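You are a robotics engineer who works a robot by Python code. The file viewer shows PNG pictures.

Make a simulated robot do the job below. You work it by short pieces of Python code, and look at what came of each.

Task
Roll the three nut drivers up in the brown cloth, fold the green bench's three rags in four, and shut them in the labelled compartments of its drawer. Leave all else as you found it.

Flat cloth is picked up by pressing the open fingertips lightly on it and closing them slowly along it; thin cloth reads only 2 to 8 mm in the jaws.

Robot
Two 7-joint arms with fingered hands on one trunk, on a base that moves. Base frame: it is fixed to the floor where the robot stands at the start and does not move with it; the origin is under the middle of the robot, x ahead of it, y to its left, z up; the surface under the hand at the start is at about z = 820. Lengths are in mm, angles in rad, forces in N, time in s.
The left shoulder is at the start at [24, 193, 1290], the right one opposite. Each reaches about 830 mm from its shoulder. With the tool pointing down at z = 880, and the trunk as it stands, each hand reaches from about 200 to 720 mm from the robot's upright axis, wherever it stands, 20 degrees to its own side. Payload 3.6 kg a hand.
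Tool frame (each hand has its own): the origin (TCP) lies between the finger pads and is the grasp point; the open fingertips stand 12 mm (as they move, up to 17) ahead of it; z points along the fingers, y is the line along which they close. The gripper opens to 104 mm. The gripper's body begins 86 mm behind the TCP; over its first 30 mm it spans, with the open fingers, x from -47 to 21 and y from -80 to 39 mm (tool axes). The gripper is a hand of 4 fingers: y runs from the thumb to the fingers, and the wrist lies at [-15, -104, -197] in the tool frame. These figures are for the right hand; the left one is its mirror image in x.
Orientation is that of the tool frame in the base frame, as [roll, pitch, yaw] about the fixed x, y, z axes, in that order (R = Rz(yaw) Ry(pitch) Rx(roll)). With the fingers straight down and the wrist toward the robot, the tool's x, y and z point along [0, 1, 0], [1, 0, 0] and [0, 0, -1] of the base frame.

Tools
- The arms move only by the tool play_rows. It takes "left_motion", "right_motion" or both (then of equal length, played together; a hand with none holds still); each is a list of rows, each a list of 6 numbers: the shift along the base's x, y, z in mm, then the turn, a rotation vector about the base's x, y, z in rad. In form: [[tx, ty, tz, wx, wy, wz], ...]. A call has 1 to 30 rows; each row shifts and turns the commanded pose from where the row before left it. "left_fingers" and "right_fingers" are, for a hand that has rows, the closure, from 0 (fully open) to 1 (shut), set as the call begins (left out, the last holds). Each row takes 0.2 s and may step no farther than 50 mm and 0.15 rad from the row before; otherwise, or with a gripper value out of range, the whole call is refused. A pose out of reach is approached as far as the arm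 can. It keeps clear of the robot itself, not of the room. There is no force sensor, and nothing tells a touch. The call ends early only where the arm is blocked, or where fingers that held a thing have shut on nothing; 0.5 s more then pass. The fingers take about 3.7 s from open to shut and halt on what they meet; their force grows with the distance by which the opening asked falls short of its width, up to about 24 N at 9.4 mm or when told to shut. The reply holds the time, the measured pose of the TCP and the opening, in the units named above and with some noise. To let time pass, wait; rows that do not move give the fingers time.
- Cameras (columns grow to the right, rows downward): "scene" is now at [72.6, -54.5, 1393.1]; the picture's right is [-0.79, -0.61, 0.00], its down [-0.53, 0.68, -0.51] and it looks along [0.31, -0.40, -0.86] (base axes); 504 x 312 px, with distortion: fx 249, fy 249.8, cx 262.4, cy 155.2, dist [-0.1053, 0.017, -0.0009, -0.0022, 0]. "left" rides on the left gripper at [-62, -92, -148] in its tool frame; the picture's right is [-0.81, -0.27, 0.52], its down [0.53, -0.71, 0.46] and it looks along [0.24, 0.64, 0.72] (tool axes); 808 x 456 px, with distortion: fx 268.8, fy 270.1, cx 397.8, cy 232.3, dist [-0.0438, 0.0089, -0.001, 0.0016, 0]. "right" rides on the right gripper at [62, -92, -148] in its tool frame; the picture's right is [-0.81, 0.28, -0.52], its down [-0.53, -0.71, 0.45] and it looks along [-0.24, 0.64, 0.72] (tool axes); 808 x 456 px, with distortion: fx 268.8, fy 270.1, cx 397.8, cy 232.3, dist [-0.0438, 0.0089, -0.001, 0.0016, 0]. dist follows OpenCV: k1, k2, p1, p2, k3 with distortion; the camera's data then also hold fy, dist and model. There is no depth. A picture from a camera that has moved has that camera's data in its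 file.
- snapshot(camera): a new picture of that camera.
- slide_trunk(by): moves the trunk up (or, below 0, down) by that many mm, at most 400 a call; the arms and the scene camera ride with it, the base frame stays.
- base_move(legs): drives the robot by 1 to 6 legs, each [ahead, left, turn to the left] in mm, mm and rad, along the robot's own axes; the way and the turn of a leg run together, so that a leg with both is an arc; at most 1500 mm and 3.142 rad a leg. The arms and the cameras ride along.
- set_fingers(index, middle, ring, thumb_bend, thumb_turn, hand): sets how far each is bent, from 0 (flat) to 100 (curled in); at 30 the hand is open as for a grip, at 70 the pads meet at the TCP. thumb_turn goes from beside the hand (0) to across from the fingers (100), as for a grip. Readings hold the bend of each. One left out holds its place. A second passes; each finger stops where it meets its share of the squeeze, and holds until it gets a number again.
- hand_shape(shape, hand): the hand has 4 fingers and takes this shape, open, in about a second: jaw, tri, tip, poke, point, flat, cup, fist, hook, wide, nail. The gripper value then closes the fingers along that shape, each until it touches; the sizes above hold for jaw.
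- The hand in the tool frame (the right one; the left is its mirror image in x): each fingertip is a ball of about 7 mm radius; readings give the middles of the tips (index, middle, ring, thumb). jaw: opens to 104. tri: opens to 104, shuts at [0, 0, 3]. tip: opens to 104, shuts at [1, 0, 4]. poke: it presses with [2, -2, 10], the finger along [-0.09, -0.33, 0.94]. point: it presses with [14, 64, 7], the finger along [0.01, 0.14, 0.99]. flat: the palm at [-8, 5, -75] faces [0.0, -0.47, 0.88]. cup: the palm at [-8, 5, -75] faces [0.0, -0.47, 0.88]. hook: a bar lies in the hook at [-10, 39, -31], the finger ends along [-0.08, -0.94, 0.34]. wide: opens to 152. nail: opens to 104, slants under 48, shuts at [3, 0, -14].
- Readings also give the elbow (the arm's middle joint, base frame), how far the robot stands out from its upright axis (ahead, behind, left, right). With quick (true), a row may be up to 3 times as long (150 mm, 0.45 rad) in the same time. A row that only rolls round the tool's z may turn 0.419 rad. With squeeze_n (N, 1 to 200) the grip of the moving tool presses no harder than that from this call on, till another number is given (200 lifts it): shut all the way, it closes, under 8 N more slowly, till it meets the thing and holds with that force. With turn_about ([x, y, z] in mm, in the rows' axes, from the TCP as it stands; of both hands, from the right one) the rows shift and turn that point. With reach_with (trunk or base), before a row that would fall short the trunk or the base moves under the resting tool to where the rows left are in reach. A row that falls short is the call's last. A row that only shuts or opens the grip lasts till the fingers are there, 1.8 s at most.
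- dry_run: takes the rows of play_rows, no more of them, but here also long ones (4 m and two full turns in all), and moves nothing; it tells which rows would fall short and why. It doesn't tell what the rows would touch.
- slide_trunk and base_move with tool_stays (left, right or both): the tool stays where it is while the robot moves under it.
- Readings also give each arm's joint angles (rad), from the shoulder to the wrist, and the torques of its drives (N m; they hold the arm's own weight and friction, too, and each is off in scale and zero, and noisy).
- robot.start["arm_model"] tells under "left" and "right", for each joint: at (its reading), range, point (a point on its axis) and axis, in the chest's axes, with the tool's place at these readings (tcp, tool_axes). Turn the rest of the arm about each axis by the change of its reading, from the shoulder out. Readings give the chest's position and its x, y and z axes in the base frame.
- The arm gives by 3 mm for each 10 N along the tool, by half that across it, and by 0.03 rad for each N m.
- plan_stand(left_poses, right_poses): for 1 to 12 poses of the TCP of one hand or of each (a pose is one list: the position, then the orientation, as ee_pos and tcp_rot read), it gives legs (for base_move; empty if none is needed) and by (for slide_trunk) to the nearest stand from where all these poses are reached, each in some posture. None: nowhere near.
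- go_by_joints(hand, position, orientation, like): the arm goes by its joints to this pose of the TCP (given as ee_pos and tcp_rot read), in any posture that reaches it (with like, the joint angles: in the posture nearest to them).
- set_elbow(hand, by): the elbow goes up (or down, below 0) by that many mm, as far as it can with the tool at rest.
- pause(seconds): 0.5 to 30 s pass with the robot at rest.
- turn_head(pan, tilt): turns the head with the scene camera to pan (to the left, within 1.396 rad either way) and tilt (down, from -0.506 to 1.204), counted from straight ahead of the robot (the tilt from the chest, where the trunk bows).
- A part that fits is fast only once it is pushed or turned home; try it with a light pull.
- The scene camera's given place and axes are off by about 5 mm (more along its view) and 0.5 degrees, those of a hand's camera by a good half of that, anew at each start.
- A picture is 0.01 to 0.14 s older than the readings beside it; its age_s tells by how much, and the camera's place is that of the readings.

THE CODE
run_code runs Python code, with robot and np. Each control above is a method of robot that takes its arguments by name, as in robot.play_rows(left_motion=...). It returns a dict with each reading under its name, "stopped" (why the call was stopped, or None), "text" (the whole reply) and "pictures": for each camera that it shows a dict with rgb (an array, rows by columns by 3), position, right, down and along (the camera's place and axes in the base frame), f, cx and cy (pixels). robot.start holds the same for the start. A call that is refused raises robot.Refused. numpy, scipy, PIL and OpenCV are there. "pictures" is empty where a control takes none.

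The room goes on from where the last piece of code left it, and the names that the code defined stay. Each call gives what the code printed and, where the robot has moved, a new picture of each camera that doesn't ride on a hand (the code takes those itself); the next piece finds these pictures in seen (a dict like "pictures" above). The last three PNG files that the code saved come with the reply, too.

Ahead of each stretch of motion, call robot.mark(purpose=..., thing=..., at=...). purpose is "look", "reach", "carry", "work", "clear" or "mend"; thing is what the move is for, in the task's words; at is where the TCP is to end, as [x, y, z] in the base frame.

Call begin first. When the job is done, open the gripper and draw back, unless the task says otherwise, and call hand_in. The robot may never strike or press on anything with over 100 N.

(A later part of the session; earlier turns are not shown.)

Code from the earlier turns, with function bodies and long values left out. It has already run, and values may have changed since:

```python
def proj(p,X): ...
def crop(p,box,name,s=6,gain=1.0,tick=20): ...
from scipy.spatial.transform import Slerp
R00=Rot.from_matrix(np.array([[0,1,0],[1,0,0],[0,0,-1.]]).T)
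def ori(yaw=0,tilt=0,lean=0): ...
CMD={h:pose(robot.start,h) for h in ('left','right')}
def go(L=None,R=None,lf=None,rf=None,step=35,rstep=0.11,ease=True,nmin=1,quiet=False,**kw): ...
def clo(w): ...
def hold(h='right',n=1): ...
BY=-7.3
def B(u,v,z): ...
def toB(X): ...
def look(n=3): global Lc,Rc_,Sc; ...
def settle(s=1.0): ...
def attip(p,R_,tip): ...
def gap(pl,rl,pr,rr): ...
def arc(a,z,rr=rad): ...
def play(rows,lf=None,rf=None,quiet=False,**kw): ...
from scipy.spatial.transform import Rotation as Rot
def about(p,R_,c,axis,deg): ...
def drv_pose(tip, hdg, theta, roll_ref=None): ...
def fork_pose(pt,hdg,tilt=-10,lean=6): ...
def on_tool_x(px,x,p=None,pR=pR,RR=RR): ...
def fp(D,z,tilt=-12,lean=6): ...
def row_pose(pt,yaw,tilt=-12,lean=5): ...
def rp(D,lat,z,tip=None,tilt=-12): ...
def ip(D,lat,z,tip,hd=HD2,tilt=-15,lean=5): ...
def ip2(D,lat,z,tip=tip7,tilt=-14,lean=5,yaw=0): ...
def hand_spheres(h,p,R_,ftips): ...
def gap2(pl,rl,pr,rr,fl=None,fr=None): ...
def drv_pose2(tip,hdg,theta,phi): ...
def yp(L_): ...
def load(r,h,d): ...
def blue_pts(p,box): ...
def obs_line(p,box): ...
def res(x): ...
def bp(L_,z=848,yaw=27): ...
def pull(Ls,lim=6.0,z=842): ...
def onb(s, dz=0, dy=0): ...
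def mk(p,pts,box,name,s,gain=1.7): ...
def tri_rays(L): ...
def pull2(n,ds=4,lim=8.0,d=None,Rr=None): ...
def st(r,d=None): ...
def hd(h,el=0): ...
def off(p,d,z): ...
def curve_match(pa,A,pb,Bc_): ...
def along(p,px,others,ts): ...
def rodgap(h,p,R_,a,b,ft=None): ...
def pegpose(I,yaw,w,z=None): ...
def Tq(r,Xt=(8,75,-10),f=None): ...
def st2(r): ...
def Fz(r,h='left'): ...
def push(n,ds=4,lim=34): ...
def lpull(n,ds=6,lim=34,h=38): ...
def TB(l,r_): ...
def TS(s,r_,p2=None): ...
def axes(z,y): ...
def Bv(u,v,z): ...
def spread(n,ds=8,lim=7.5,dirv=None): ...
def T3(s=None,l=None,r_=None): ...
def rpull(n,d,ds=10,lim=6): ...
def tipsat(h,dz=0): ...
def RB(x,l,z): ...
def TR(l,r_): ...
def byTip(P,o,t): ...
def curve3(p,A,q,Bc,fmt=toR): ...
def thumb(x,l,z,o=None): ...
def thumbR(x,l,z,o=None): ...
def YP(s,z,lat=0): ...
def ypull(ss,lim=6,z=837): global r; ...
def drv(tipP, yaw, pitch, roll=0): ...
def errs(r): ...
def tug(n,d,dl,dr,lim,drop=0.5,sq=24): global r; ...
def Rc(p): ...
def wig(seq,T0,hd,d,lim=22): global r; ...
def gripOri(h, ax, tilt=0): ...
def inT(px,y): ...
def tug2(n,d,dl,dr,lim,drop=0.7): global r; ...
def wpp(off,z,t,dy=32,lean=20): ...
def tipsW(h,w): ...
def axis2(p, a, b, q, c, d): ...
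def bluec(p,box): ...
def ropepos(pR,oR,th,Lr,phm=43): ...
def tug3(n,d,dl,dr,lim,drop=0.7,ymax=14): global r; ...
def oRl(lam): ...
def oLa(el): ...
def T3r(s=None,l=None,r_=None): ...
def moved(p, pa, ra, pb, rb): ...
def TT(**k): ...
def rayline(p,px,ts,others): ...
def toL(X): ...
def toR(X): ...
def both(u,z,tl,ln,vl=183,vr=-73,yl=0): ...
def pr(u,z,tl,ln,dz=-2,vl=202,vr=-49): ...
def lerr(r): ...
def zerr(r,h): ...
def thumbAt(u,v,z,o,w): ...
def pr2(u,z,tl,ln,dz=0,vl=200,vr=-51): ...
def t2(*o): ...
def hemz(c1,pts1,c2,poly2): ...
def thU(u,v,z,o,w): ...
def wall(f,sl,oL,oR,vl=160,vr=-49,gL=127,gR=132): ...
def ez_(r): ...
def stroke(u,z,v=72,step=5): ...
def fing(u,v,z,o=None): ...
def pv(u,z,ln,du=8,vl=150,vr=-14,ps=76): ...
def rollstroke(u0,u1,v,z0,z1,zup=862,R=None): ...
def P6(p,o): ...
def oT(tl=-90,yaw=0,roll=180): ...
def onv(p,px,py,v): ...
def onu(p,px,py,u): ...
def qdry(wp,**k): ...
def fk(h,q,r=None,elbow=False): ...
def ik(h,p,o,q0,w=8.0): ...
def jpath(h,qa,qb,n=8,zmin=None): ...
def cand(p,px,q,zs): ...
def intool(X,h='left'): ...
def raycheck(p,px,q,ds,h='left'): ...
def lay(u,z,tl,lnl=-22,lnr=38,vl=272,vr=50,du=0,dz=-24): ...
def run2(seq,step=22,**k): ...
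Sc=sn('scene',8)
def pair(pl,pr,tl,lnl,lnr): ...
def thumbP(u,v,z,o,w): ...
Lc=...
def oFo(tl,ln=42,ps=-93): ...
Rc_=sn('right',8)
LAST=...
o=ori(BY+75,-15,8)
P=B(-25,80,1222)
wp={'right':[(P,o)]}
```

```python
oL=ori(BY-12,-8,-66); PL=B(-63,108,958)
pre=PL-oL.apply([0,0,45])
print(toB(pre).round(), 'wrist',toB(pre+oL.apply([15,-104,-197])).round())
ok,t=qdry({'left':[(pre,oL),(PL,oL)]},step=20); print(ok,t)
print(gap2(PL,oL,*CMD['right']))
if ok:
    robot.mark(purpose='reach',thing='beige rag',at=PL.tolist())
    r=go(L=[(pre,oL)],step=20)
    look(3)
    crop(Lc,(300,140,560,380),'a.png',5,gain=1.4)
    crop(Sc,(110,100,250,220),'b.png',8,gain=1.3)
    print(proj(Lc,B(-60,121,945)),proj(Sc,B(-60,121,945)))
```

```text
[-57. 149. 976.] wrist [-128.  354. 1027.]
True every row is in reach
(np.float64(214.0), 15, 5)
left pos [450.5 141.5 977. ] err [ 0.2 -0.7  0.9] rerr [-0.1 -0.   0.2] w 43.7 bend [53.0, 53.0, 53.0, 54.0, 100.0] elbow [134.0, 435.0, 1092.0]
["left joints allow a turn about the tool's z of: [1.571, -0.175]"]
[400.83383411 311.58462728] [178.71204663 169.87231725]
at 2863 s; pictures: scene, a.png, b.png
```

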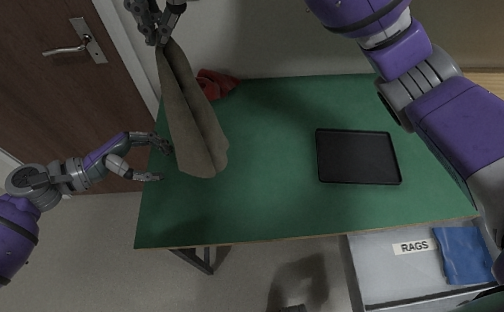

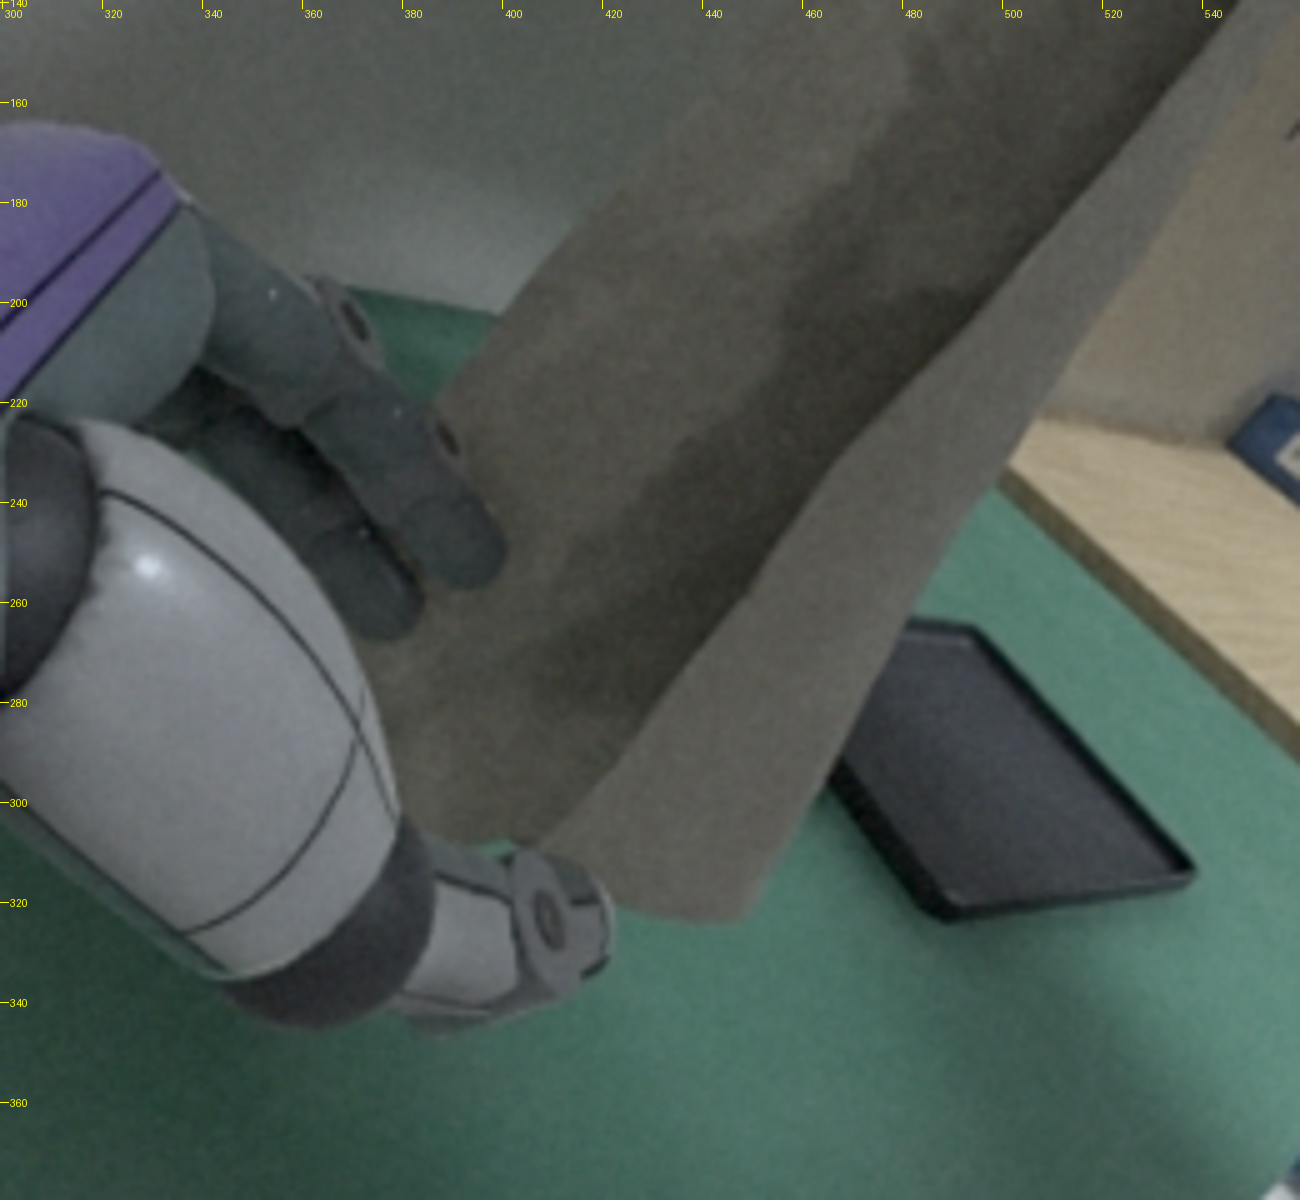

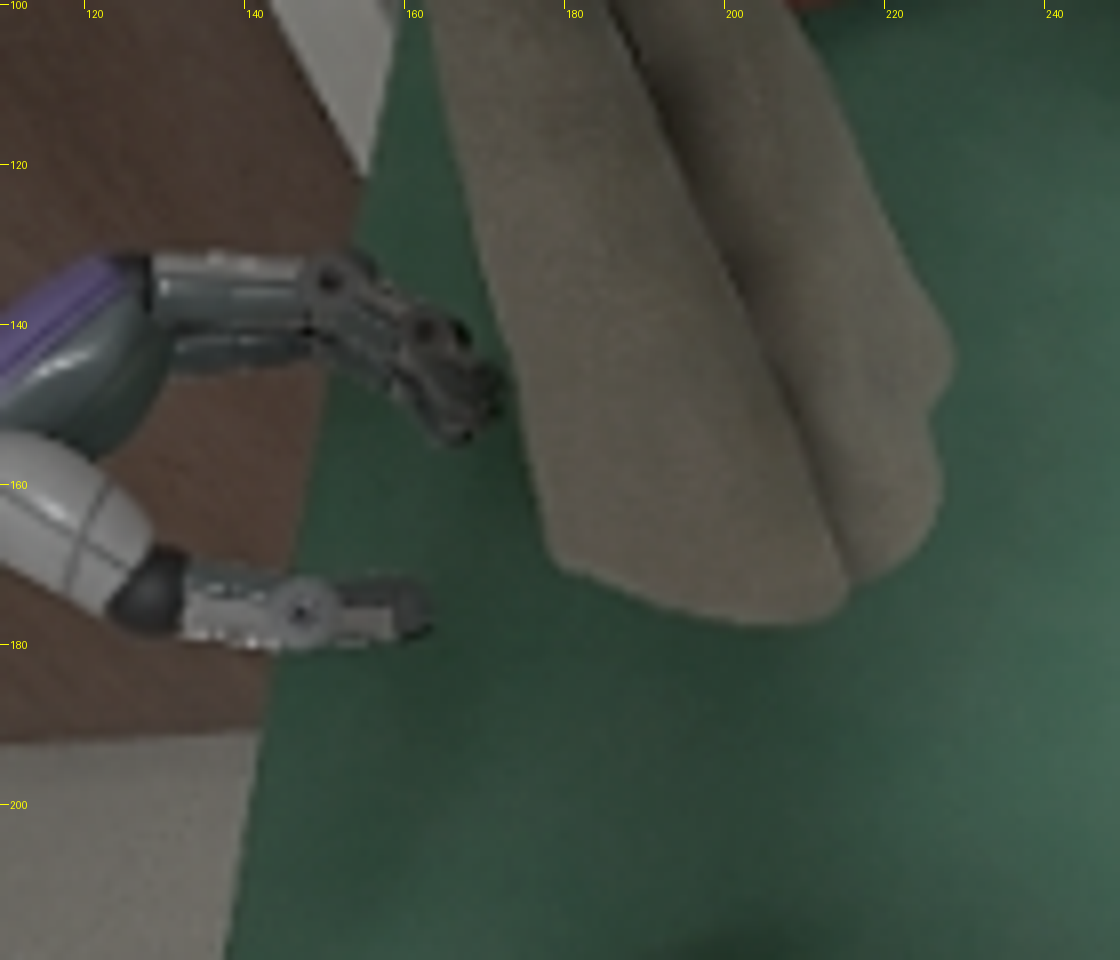

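```python
PL=B(-62,107,957)
robot.mark(purpose='reach',thing='beige rag',at=PL.tolist())
r=go(L=[(PL,oL)],step=15,lf=clo(36))
r=play(hold('left',7),lf=1,squeeze_n=20)
look(3)
crop(Lc,(300,180,520,380),'a.png',5,gain=1.4)
crop(Sc,(110,100,250,220),'b.png',8,gain=1.3)
```

```text
left pos [440.3 100.5 957.6] err [ 0.3 -0.9  0.6] rerr [-0.  -0.1  0.2] w 35.3 bend [56.0, 56.0, 56.0, 57.0, 100.0] elbow [134.0, 420.0, 1074.0]
["left joints allow a turn about the tool's z of: [1.745, -0.175]"]
left pos [440.5 100.8 957.8] err [ 0.5 -0.6  0.8] rerr [-0.2 -0.1  0.3] w 0.0 bend [68.0, 72.0, 72.0, 70.0, 100.0] elbow [134.0, 420.0, 1074.0]
["left joints allow a turn about the tool's z of: [1.745, -0.175]"]
at 2868 s; pictures: scene, a.png, b.png
```

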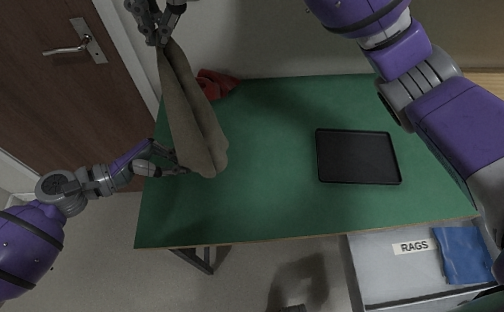

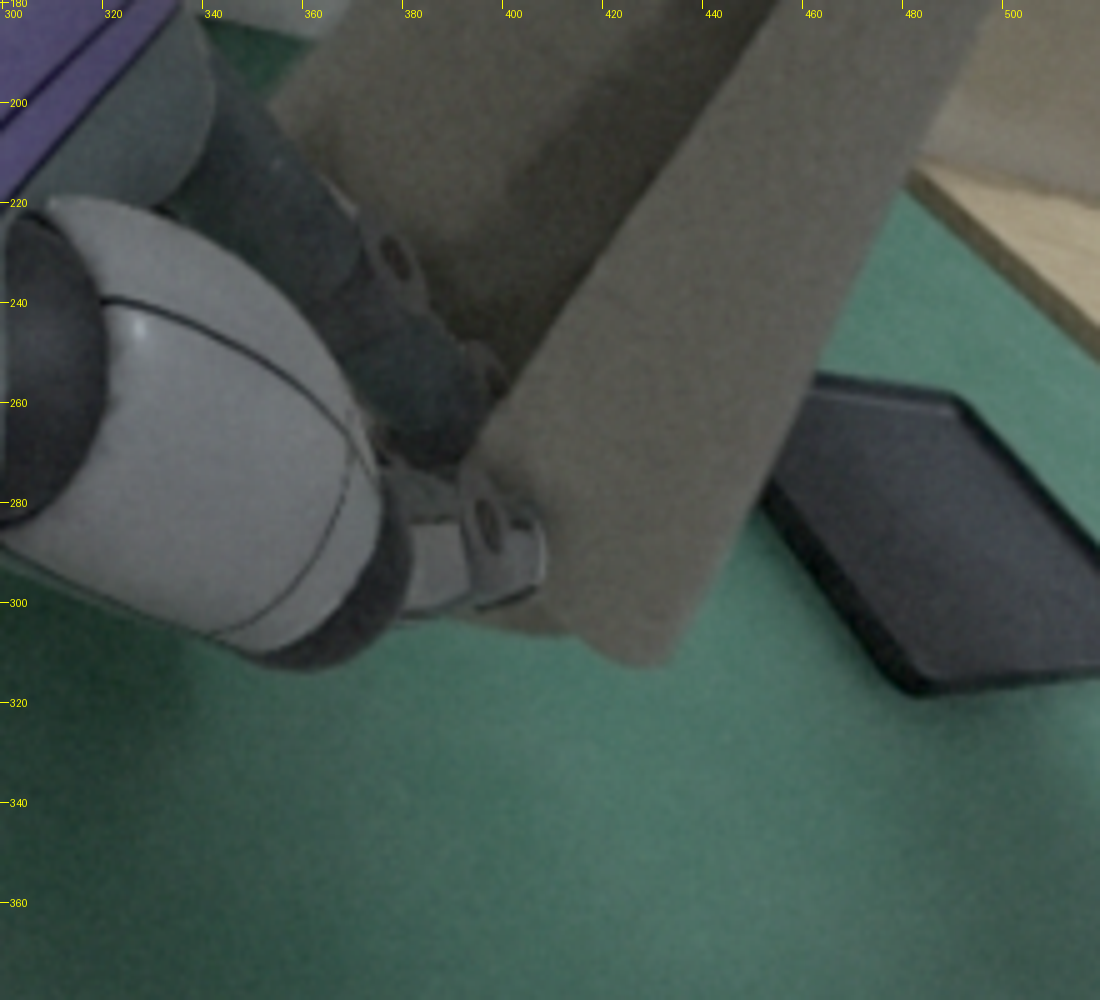

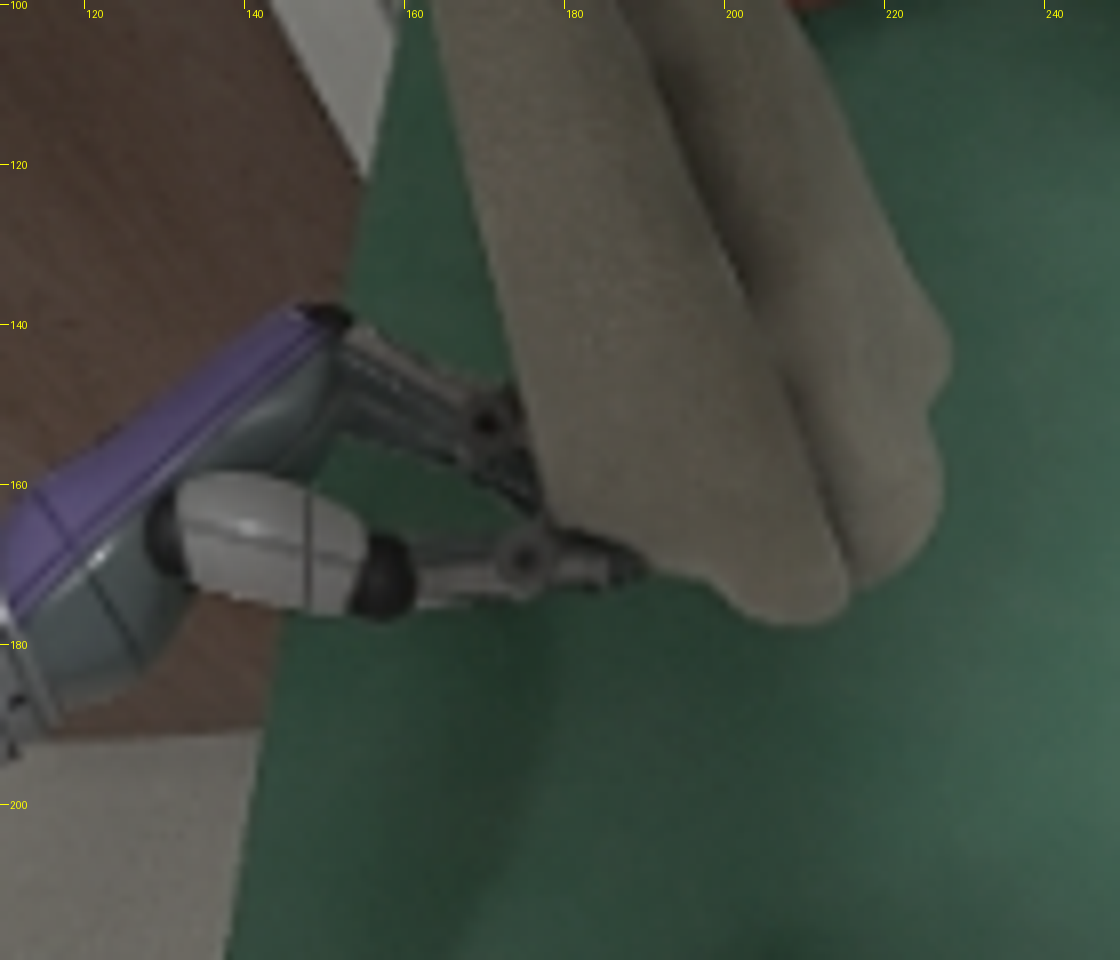

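```python
gd=np.linalg.norm(CMD['left'][0]-CMD['right'][0]); print(gd)
seq=[((B(-50,215,1030),ori(BY-6,-14,-46)),(B(-28,50,1195),ori(BY+38,-18,22))),
     ((B(-30,270,1135),ori(BY,-22,-22)),(B(-30,20,1135),ori(BY,-22,38)))]
for s in seq: print(np.linalg.norm(s[0][0]-s[1][0]),gap2(*s[0],*s[1]))
robot.mark(purpose='work',thing='beige rag',at=seq[-1][0][0].tolist())
r=run2(seq,step=20)
robot.pause(seconds=1.0)
look(3)
crop(Sc,(20,30,300,250),'b.png',4,gain=1.2)
crop(Lc,(250,150,700,456),'a.png',2,gain=1.4)
crop(Rc_,(100,150,550,456),'c.png',2,gain=1.4)
```

```text
268.92935875430186
234.3800332792877 (np.float64(202.5), 1, 0)
249.99999999999997 (np.float64(221.1), 0, 0)
False right hand would fall short: row 14, 15 (row 14: joint 4 at its end (1 is at the shoulder); short by 6.0 mm and 0.052 rad; the last pose is in reach with the trunk moved by -450.0 mm; with reach_with
at 2869 s; pictures: scene, b.png, a.png, c.png
```

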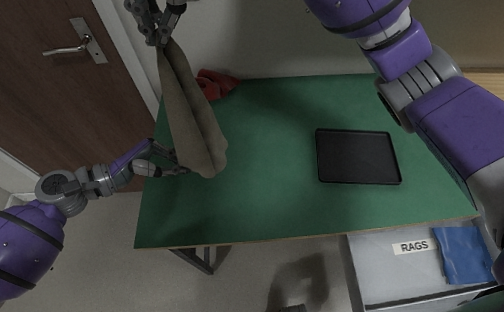

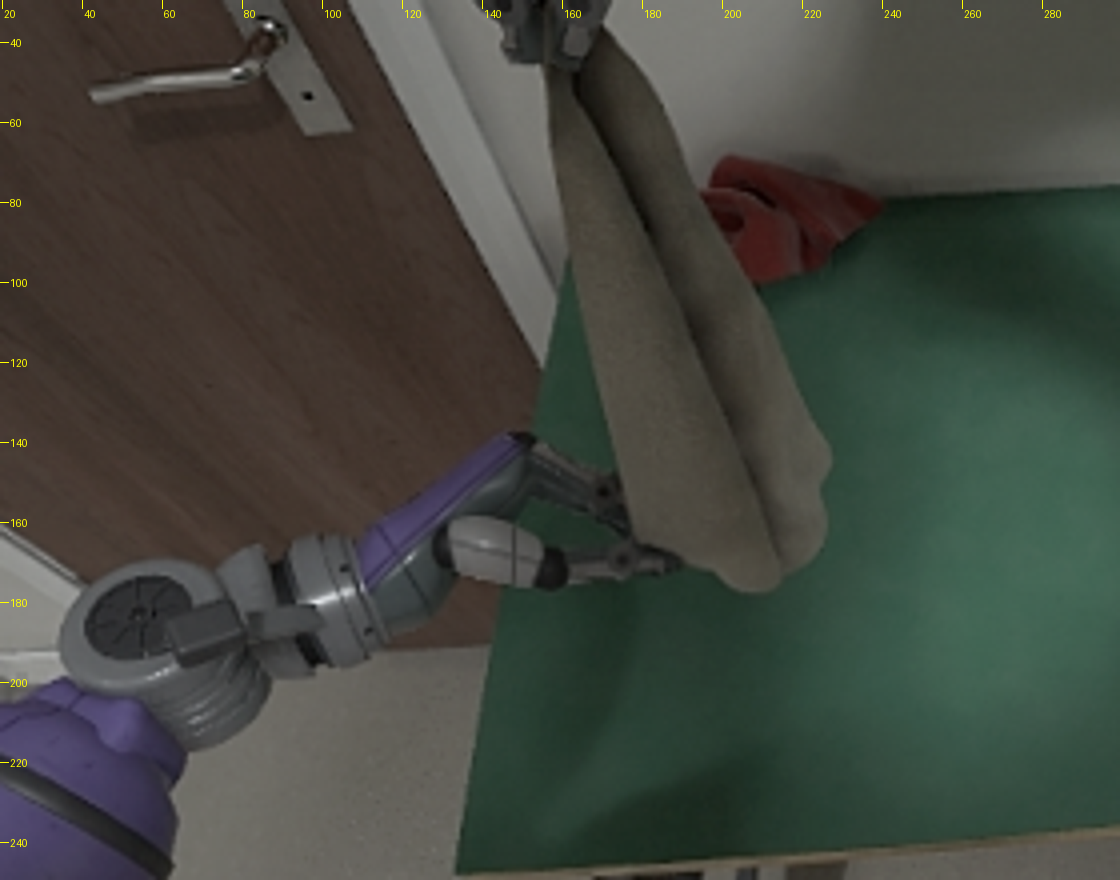

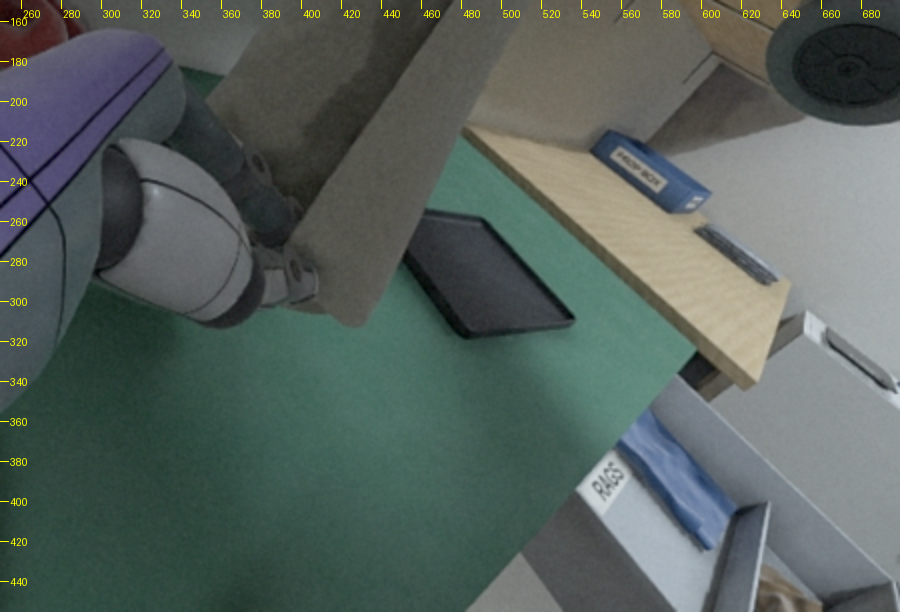

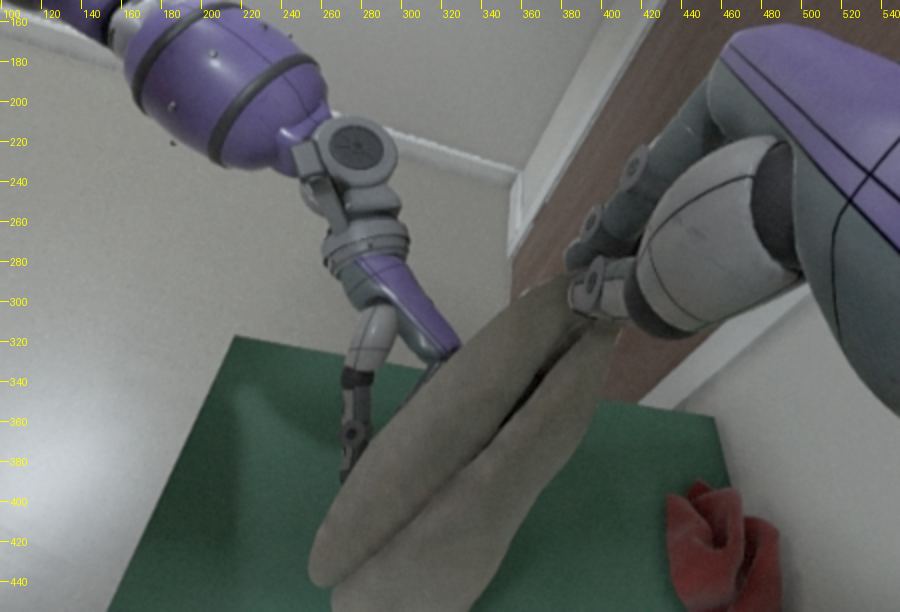

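```python
seq=[((B(-45,215,1030),ori(BY-6,-14,-46)),(B(-22,50,1195),ori(BY+38,-14,20))),
     ((B(-15,270,1135),ori(BY,-22,-22)),(B(-15,20,1135),ori(BY,-12,34)))]
robot.mark(purpose='work',thing='beige rag',at=seq[-1][0][0].tolist())
r=run2(seq,step=20)
if r:
    robot.pause(seconds=1.0)
    look(3)
    crop(Sc,(20,30,300,250),'b.png',4,gain=1.2)
    crop(Lc,(250,150,700,456),'a.png',2,gain=1.4)
    crop(Rc_,(100,150,550,456),'c.png',2,gain=1.4)
```

```text
False left hand would fall short: row 11, 12, 13, 14, 15 (row 11: joint 7 at its end (1 is at the shoulder); short by 8.0 mm and 0.035 rad; another posture of the arm reaches the last pose; with reach_with
at 2869 s; pictures: scene
```

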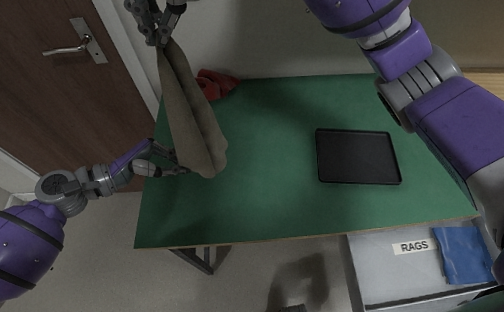

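```python
print(np.round(LAST['left_joint angles'],2),np.round(LAST['right_joint angles'],2))
print([j['range'] for j in robot.start['arm_model']['left']['joints']] if 'joints' in robot.start['arm_model']['left'] else robot.start['arm_model']['left'].keys())
for u,z,ps,tl,ln in [(-15,1135,0,-22,-22),(-15,1135,0,-30,-22),(-15,1135,0,-30,-35),(-15,1135,10,-25,-35),(-15,1135,-10,-25,-30),(40,1135,0,-25,-25),(90,1135,0,-20,-22),(-15,1135,0,-38,-22)]:
    wp={'left':[(B(-45,215,1030),ori(BY-6+ps/2,(-8+tl)/2,(-66+ln)/2)),(B(u,270,z),ori(BY+ps,tl,ln))]}
    print(u,z,ps,tl,ln,qdry(wp,step=20))
```

```text
[ 0.36  0.86 -0.52  1.73 -0.94  0.71  2.8 ] [ 1.36  0.29 -0.64  1.89  1.33 -1.5   0.12]
dict_keys(['at', 'range', 'point', 'axis', 'slides', 'tcp', 'tool_axes'])
-15 1135 0 -22 -22 (False, 'left hand would fall short: row 12, 13, 14, 15 (row 12: joint 3, 7 at its end (1 is at the shoulder); short by 19.0 mm and 0.07 rad; another posture of the arm reaches the last pose; with reach_with t')
-15 1135 0 -30 -22 (True, 'every row is in reach')
-15 1135 0 -30 -35 (True, 'every row is in reach')
-15 1135 10 -25 -35 (True, 'every row is in reach')
-15 1135 -10 -25 -30 (True, 'every row is in reach')
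40 1135 0 -25 -25 (False, 'left hand would fall short: row 14, 15 (row 14: joint 3, 7 at its end (1 is at the shoulder); short by 10.0 mm and 0.035 rad; another posture of the arm reaches the last pose; with reach_with the robo')
90 1135 0 -20 -22 (False, 'left hand would fall short: row 15, 17 (row 15: joint 3, 7 at its end (1 is at the shoulder); short by 20.0 mm and 0.052 rad; another posture of the arm reaches the last pose; with reach_with the robo')
-15 1135 0 -38 -22 (True, 'every row is in reach')
at 2869 s; pictures: scene
```

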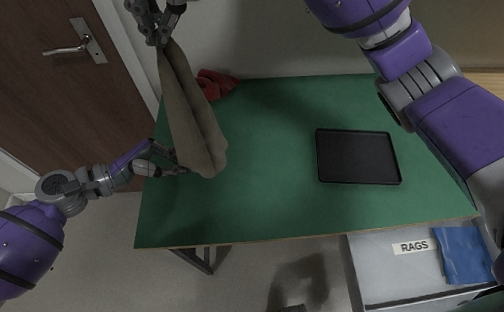

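```python
print(robot.start['arm_model']['left']['range'], robot.start['arm_model']['left']['at'])
def Lp(u,v,z,tl,ln,ps=0): return (B(u,v,z),ori(BY+ps,tl,ln))
for ln,t0 in [(-30,-30),(-22,-32),(-35,-30)]:
    wpL=[Lp(-45,215,1030,-18,-48,-6),Lp(-15,270,1135,t0,ln),Lp(55,270,1080,-32,ln),Lp(125,270,1030,-34,ln),Lp(185,270,985,-36,ln),Lp(110,270,925,-38,ln),Lp(20,270,860,-38,ln),Lp(0,270,835,-38,ln)]
    print(ln,t0,qdry({'left':wpL},step=25))
q=np.array(LAST['left_joint angles'])
for P,o in wpL:
    res=ik('left',P,o,q); q=res[0] if isinstance(res,tuple) else res; print(np.round(q,2))
```

```text
[[-1.15192, 2.96706], [-0.40143, 2.56563], [-2.56563, 2.56563], [0.03491, 2.51327], [-2.86234, 2.86234], [-2.00713, 2.00713], [-3.00197, 3.00197]] [1.54078, 0.07994, -1.44077, 1.41738, -2.46283, 1.47044, -1.81776]
-30 -30 (False, 'left hand would fall short: row 12, 13, 14, 15, 16, 17, 18 (row 12: joint 1, 2 at its end (1 is at the shoulder); short by 24.0 mm and 0.017 rad; another posture of the arm reaches the last pose; with')
-22 -32 (True, 'every row is in reach')
-35 -30 (True, 'every row is in reach')
[ 0.17  1.17 -0.2   1.92 -0.94  0.54  2.77]
[-0.23  1.4   0.34  2.07 -1.06  0.28  2.94]
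[-1.09  1.79  0.94  1.94 -0.96 -0.1   2.94]
[-1.09  2.09  0.79  1.74 -0.85 -0.3   2.94]
[-1.09  2.34  0.65  1.57 -0.7  -0.42  2.94]
[-1.09  2.28  0.47  1.76 -0.83 -0.64  2.94]
[-1.09  2.22  0.26  1.9  -0.98 -0.79  2.94]
[-1.09  2.22  0.21  1.92 -1.   -0.8   2.94]
at 2869 s; pictures: scene
```

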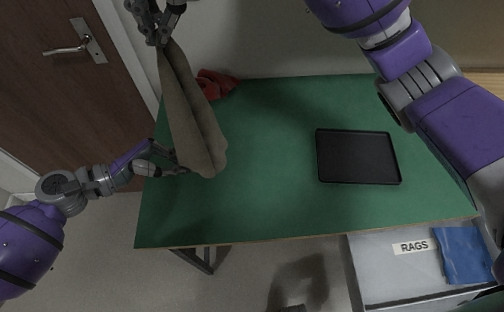

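```python
q0=np.array(LAST['left_joint angles'])
Pt,ot=Lp(-15,270,1135,-25,-25)
sols=[]
for seed in [[0.9,0.5,-0.6,1.9,0.3,-1.0,1.5],[0.5,0.8,-0.4,2.0,0.,-0.8,2.0],[0.2,1.0,-0.2,2.0,-0.2,-0.6,2.2]]:
    q,e=ik('left',Pt,ot,seed,w=2); sols.append(q); print(np.round(q,2),round(e,2))
def desc(P,O):
    e=(Rot.from_euler('z',BY,degrees=True).inv()*O*R00.inv()).as_euler('ZYX',degrees=True)
    return toB(P).round(),e.round()
for f in np.linspace(0,1,9):
    q=q0*(1-f)+sols[1]*f; print(np.round(q,2),*desc(*fk('left',q)))
```

```text
[ 0.3   0.83  0.3   2.19  1.23 -1.09  0.28] 0.08
[ 0.16  1.12  0.24  2.19  1.29 -0.78  0.4 ] 0.14
[ 0.17  1.86 -0.24  2.19 -0.13 -0.07  2.22] 0.03
[ 0.36  0.86 -0.52  1.73 -0.94  0.71  2.8 ] [-62. 106. 958.] [-12.  -8. -66.]
[ 0.34  0.89 -0.42  1.79 -0.66  0.52  2.5 ] [ -14.  138. 1021.] [  0. -23. -68.]
[ 0.31  0.93 -0.33  1.85 -0.38  0.34  2.2 ] [  23.  182. 1075.] [ 13. -32. -69.]
[ 0.29  0.96 -0.23  1.9  -0.1   0.15  1.9 ] [  48.  229. 1113.] [ 25. -37. -68.]
[ 0.26  0.99 -0.14  1.96  0.18 -0.04  1.6 ] [  60.  270. 1135.] [ 32. -38. -64.]
[ 0.24  1.02 -0.04  2.02  0.46 -0.22  1.3 ] [  60.  297. 1142.] [ 32. -37. -56.]
[ 0.21  1.05  0.05  2.07  0.73 -0.41  1.  ] [  48.  304. 1141.] [ 26. -34. -45.]
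[ 0.19  1.09  0.15  2.13  1.01 -0.59  0.7 ] [  23.  294. 1137.] [ 15. -30. -34.]
[ 0.16  1.12  0.24  2.19  1.29 -0.78  0.4 ] [ -15.  270. 1135.] [  0. -25. -25.]
at 2869 s; pictures: none, as the robot has not moved
```

```python
Rpos=[(-22,76,1218),(-15,70,1205),(-5,62,1190),(5,56,1170),(10,58,1155),(8,60,1145),(0,46,1138),(-15,20,1135)]
SR=Slerp([0,1],Rot.concatenate([CMD['right'][1],ori(BY,-12,34)]))
seq=[]
for i,f in enumerate(np.linspace(0,1,9)[1:]):
    P,O=fk('left',q0*(1-f)+sols[1]*f)
    if i==7: P,O=Pt,ot
    seq.append(((P,O),(B(*Rpos[i]),SR(f))))
    print(round(np.linalg.norm(P-B(*Rpos[i]))),gap2(*seq[-1][0],*seq[-1][1]))
robot.mark(purpose='work',thing='beige rag',at=seq[-1][0][0].tolist())
r=run2(seq,step=22)
if r:
    print(np.round(LAST['left_joint angles'],2),np.round(LAST['right_joint angles'],2))
    robot.pause(seconds=1.0)
    look(3)
    crop(Sc,(20,30,300,250),'b.png',4,gain=1.2)
    crop(Lc,(250,150,700,456),'a.png',2,gain=1.4)
    crop(Rc_,(100,150,550,456),'c.png',2,gain=1.4)
```

```text
206 (np.float64(173.2), 2, 5)
176 (np.float64(149.2), 0, 5)
192 (np.float64(167.1), 0, 0)
224 (np.float64(199.8), 33, 0)
244 (np.float64(219.0), 33, 0)
248 (np.float64(222.3), 33, 0)
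249 (np.float64(222.0), 0, 0)
250 (np.float64(221.0), 0, 0)
True every row is in reach
left pos [ 507.6  256.5 1136.3] err [ 0.3 -0.6  1.3] rerr [ 0.1 -0.2 -0. ] w 0.0 bend [67.0, 72.0, 72.0, 70.0, 100.0] elbow [101.0, 505.0, 1303.0]
right pos [ 476.1    8.4 1134.8] err [ 0.5 -0.7 -0.2] rerr [ 0.  -0.1  0.2] w 0.0 bend [70.0, 71.0, 72.0, 70.0, 100.0] elbow [272.0, -284.0, 1051.0]
["left joints allow a turn about the tool's z of: [0.0, 0.0]", "right joints allow a turn about the tool's z of: [0.349, -4.538]"]
[ 0.65  1.66 -0.58  2.19  1.23 -0.23  0.75] [ 0.85  0.35 -0.65  2.44  0.3  -1.68  1.26]
at 2875 s; pictures: scene, b.png, a.png, c.png
```

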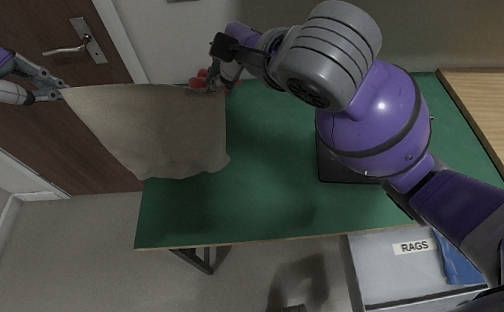

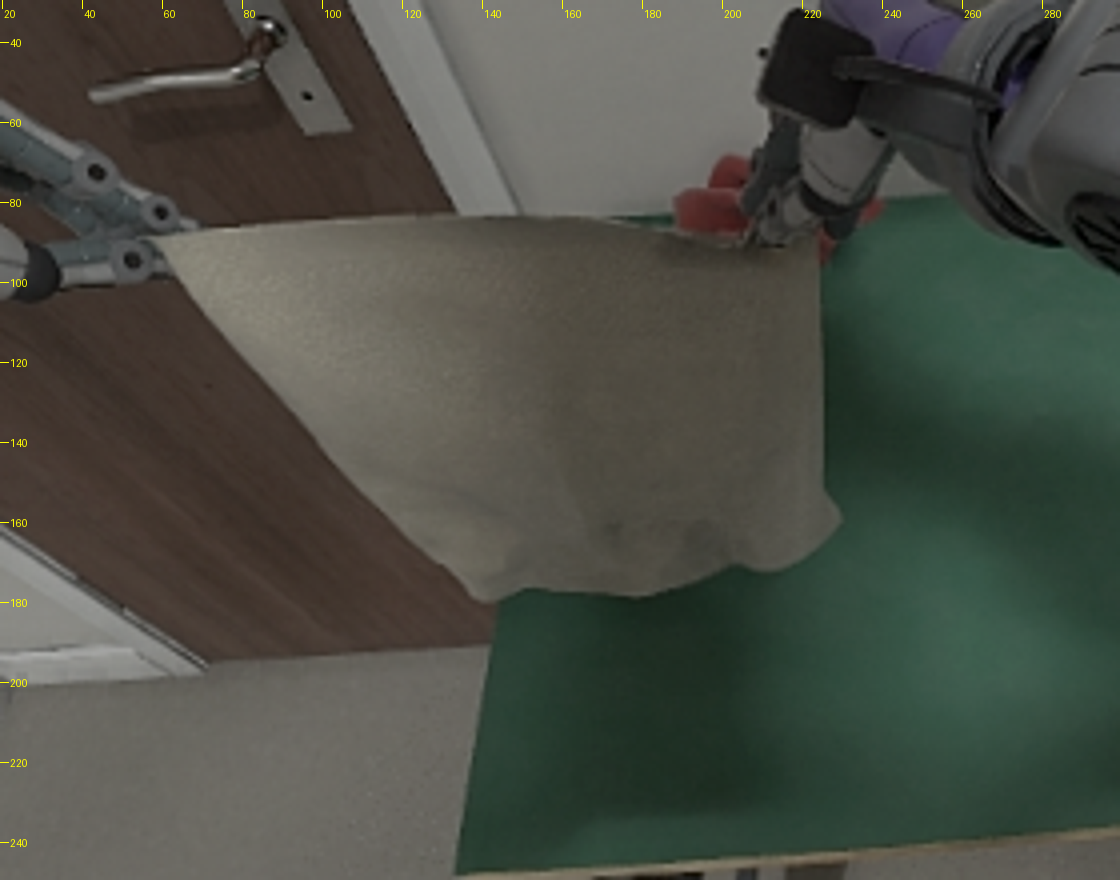

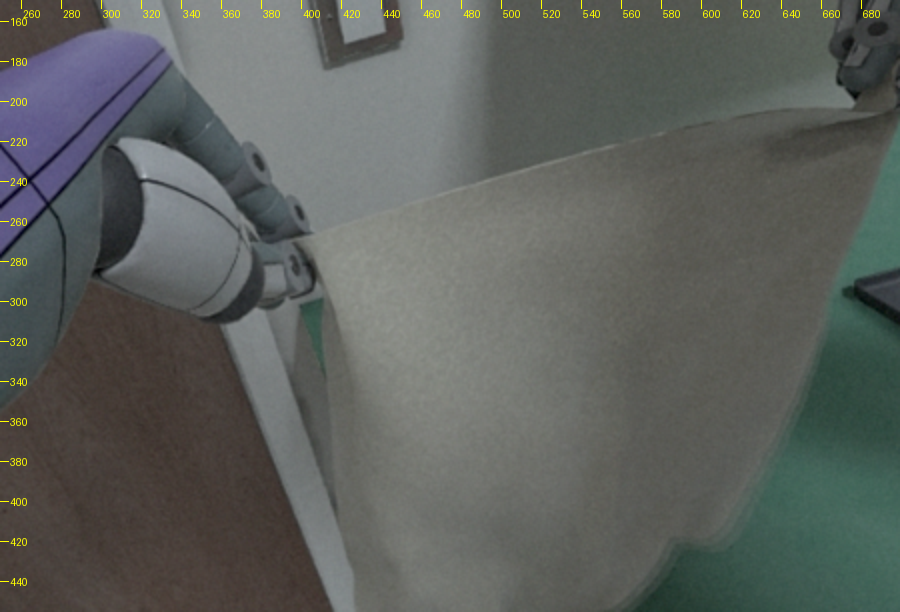

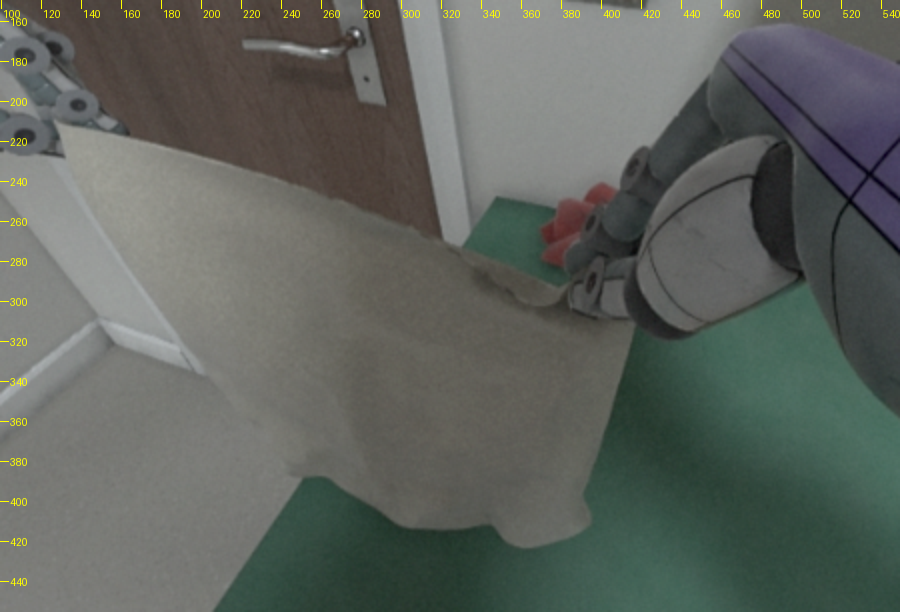

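```python
look(3)
crop(Sc,(110,130,250,200),'b.png',8,gain=1.3)
crop(Rc_,(200,330,420,440),'c.png',5,gain=1.4)
print(t2((Sc,(139,179.5)),(Rc_,(244,386))), t2((Sc,(230,159)),(Rc_,(394.5,410))), t2((Sc,(210,172.5)),(Rc_,(361,423))), t2((Sc,(179,178.5)),(Rc_,(303,412))))
print(t2((Sc,(56,88.5)),(Rc_,(127,211))), t2((Sc,(224,91)),(Rc_,(417,311))))
```

```text
(array([-26., 252., 850.]), array([2.3, 2.3])) (array([ -1.,  22., 882.]), array([0.7, 0.7])) (array([-21.,  68., 858.]), array([5.2, 5.2])) (array([-31., 148., 852.]), array([2.5, 2.5]))
(array([ -22.,  265., 1148.]), array([0.7, 0.7])) (array([ -20.,    4., 1116.]), array([0.8, 0.8]))
at 2875 s; pictures: b.png, c.png
```

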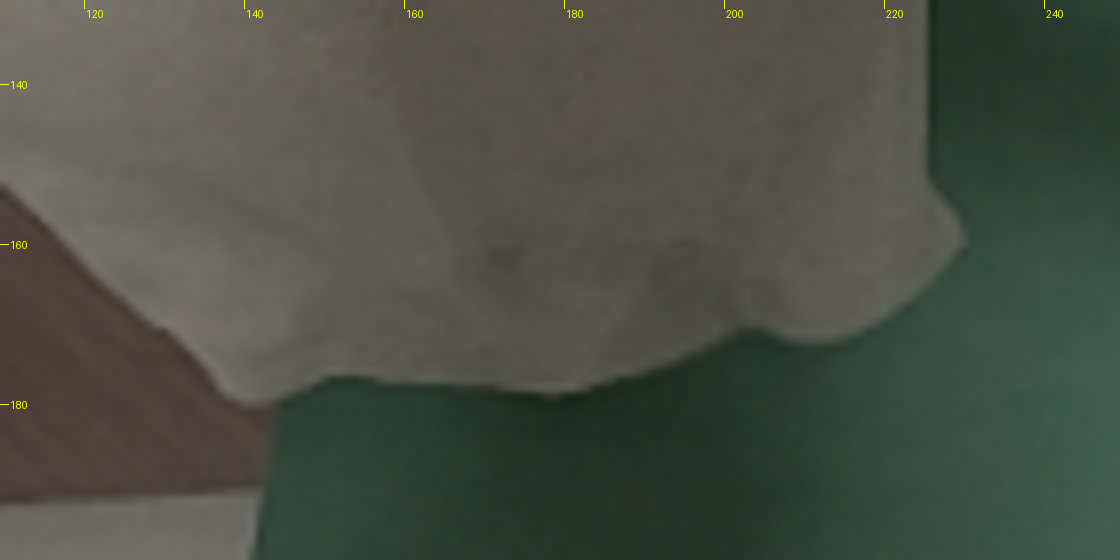

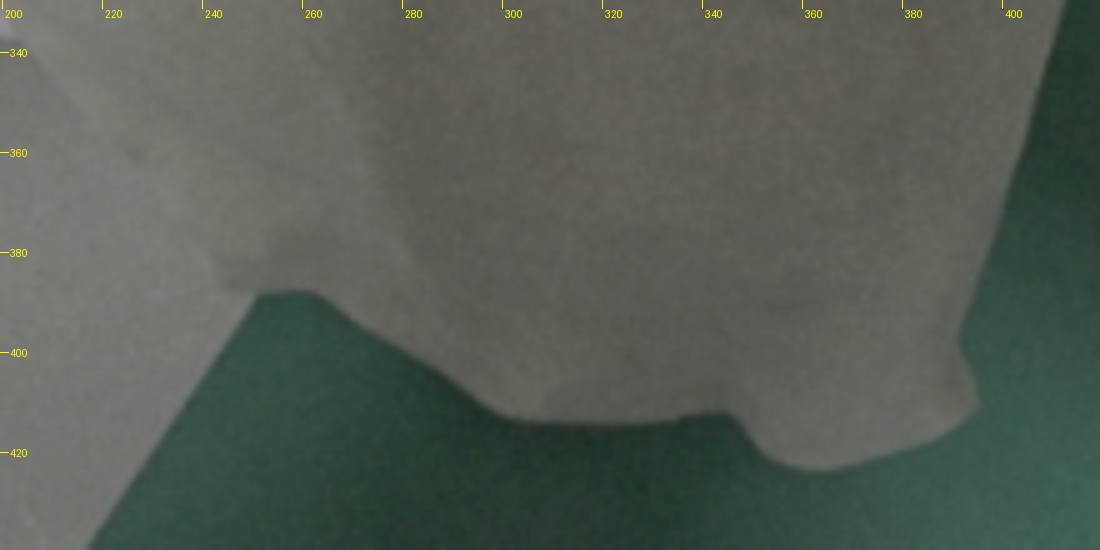

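```python
print([np.round(proj(Lc,B(*x))) for x in [(-1,22,882),(-21,68,858),(-31,148,852),(-26,252,850)]])
crop(Lc,(520,300,720,456),'a.png',6,gain=1.4)
crop(Lc,(600,120,808,280),'c.png',5,gain=1.4)
```

```text
[array([627., 377.]), array([607., 417.]), array([554., 454.]), array([469., 484.])]
at 2875 s; pictures: a.png, c.png
```

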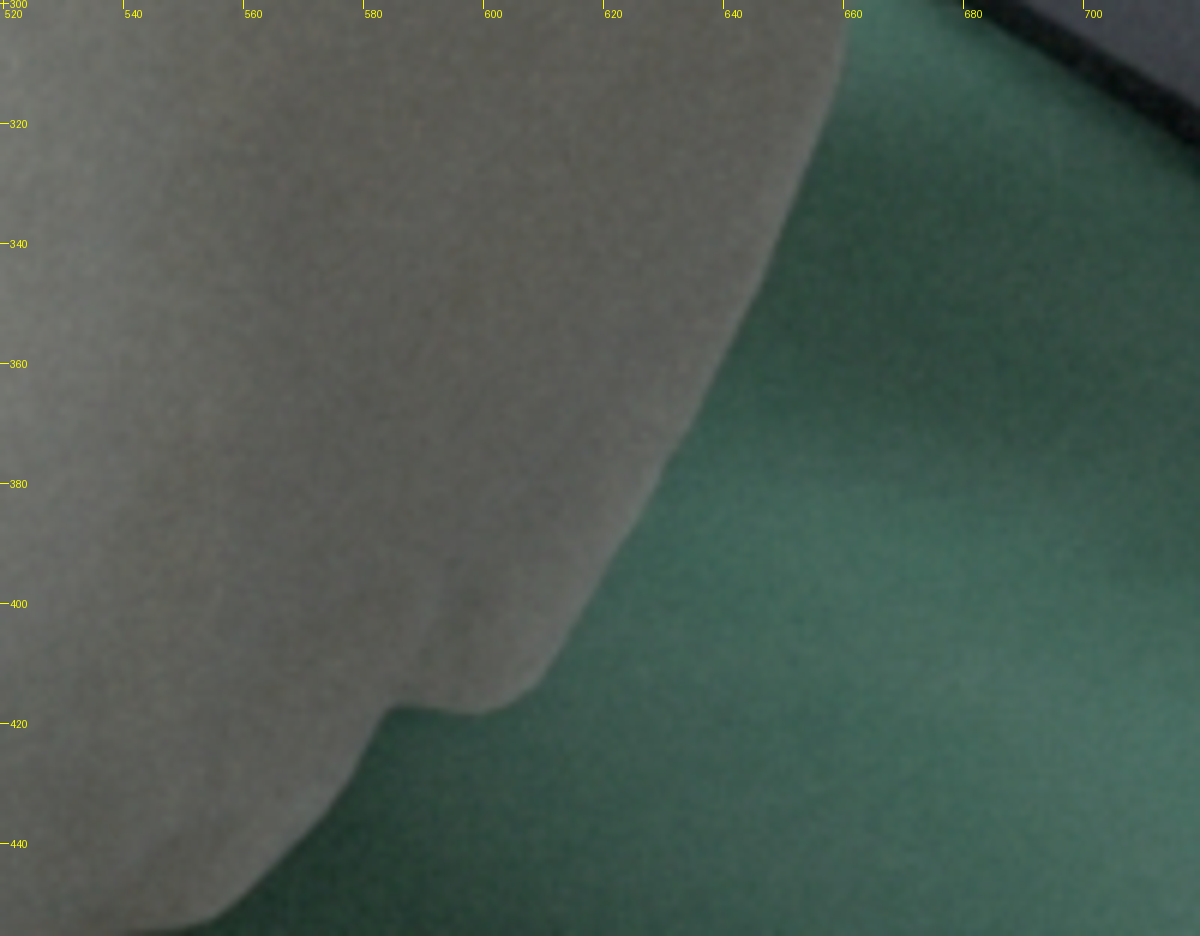

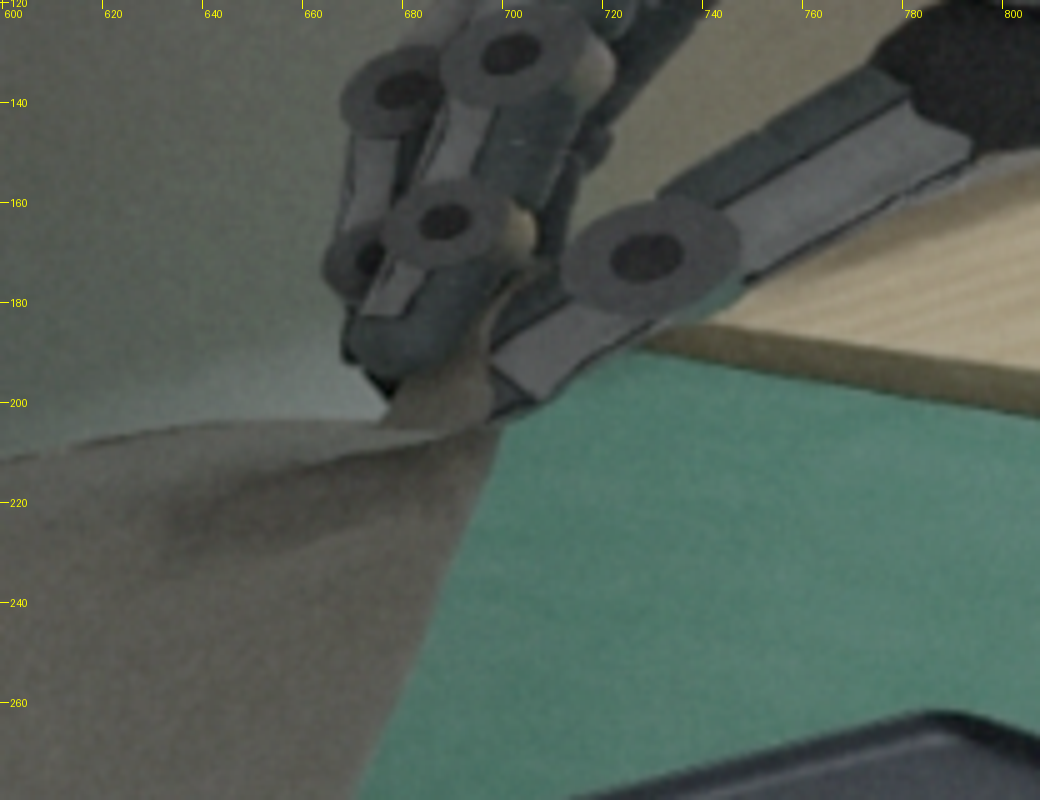

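```python
def lay2(u,z,tl,tr,vl=298,vr=43,dz=-3,lnl=-25,lnr=36): return (B(u,vl,z),ori(BY,tl,lnl)),(B(u,vr,z+dz),ori(BY,tr,lnr))
seq=[lay2(-25,1120,-25,-12),lay2(0,1098,-27,-18),lay2(60,1070,-30,-27),lay2(110,1040,-32,-32)]
robot.mark(purpose='work',thing='beige rag',at=seq[-1][0][0].tolist())
r=run2(seq,step=20)
if r:
    print(np.round(LAST['left_joint angles'],2),np.round(LAST['right_joint angles'],2))
    look(3)
    crop(Sc,(60,30,300,220),'b.png',5,gain=1.2)
    crop(Rc_,(130,180,530,456),'c.png',3,gain=1.4)
```

```text
True every row is in reach
left pos [ 634.8  268.4 1041. ] err [-0.1 -0.6  1. ] rerr [ 0.2 -0.1 -0.3] w 0.0 bend [67.0, 72.0, 72.0, 70.0, 100.0] elbow [188.0, 455.0, 1149.0]
right pos [ 602.6   15.8 1037.1] err [ 0.1 -0.3  0.1] rerr [ 0.3 -0.   0.4] w 0.0 bend [70.0, 71.0, 72.0, 70.0, 100.0] elbow [232.0, -297.0, 1029.0]
["left joints allow a turn about the tool's z of: [0.0, 0.0]", "right joints allow a turn about the tool's z of: [1.571, -5.76]"]
[ 0.77  1.05 -0.62  1.61  1.64 -0.33 -0.16] [ 0.7   0.4  -0.76  1.92 -0.1  -0.78  1.25]
at 2878 s; pictures: scene, b.png, c.png
```

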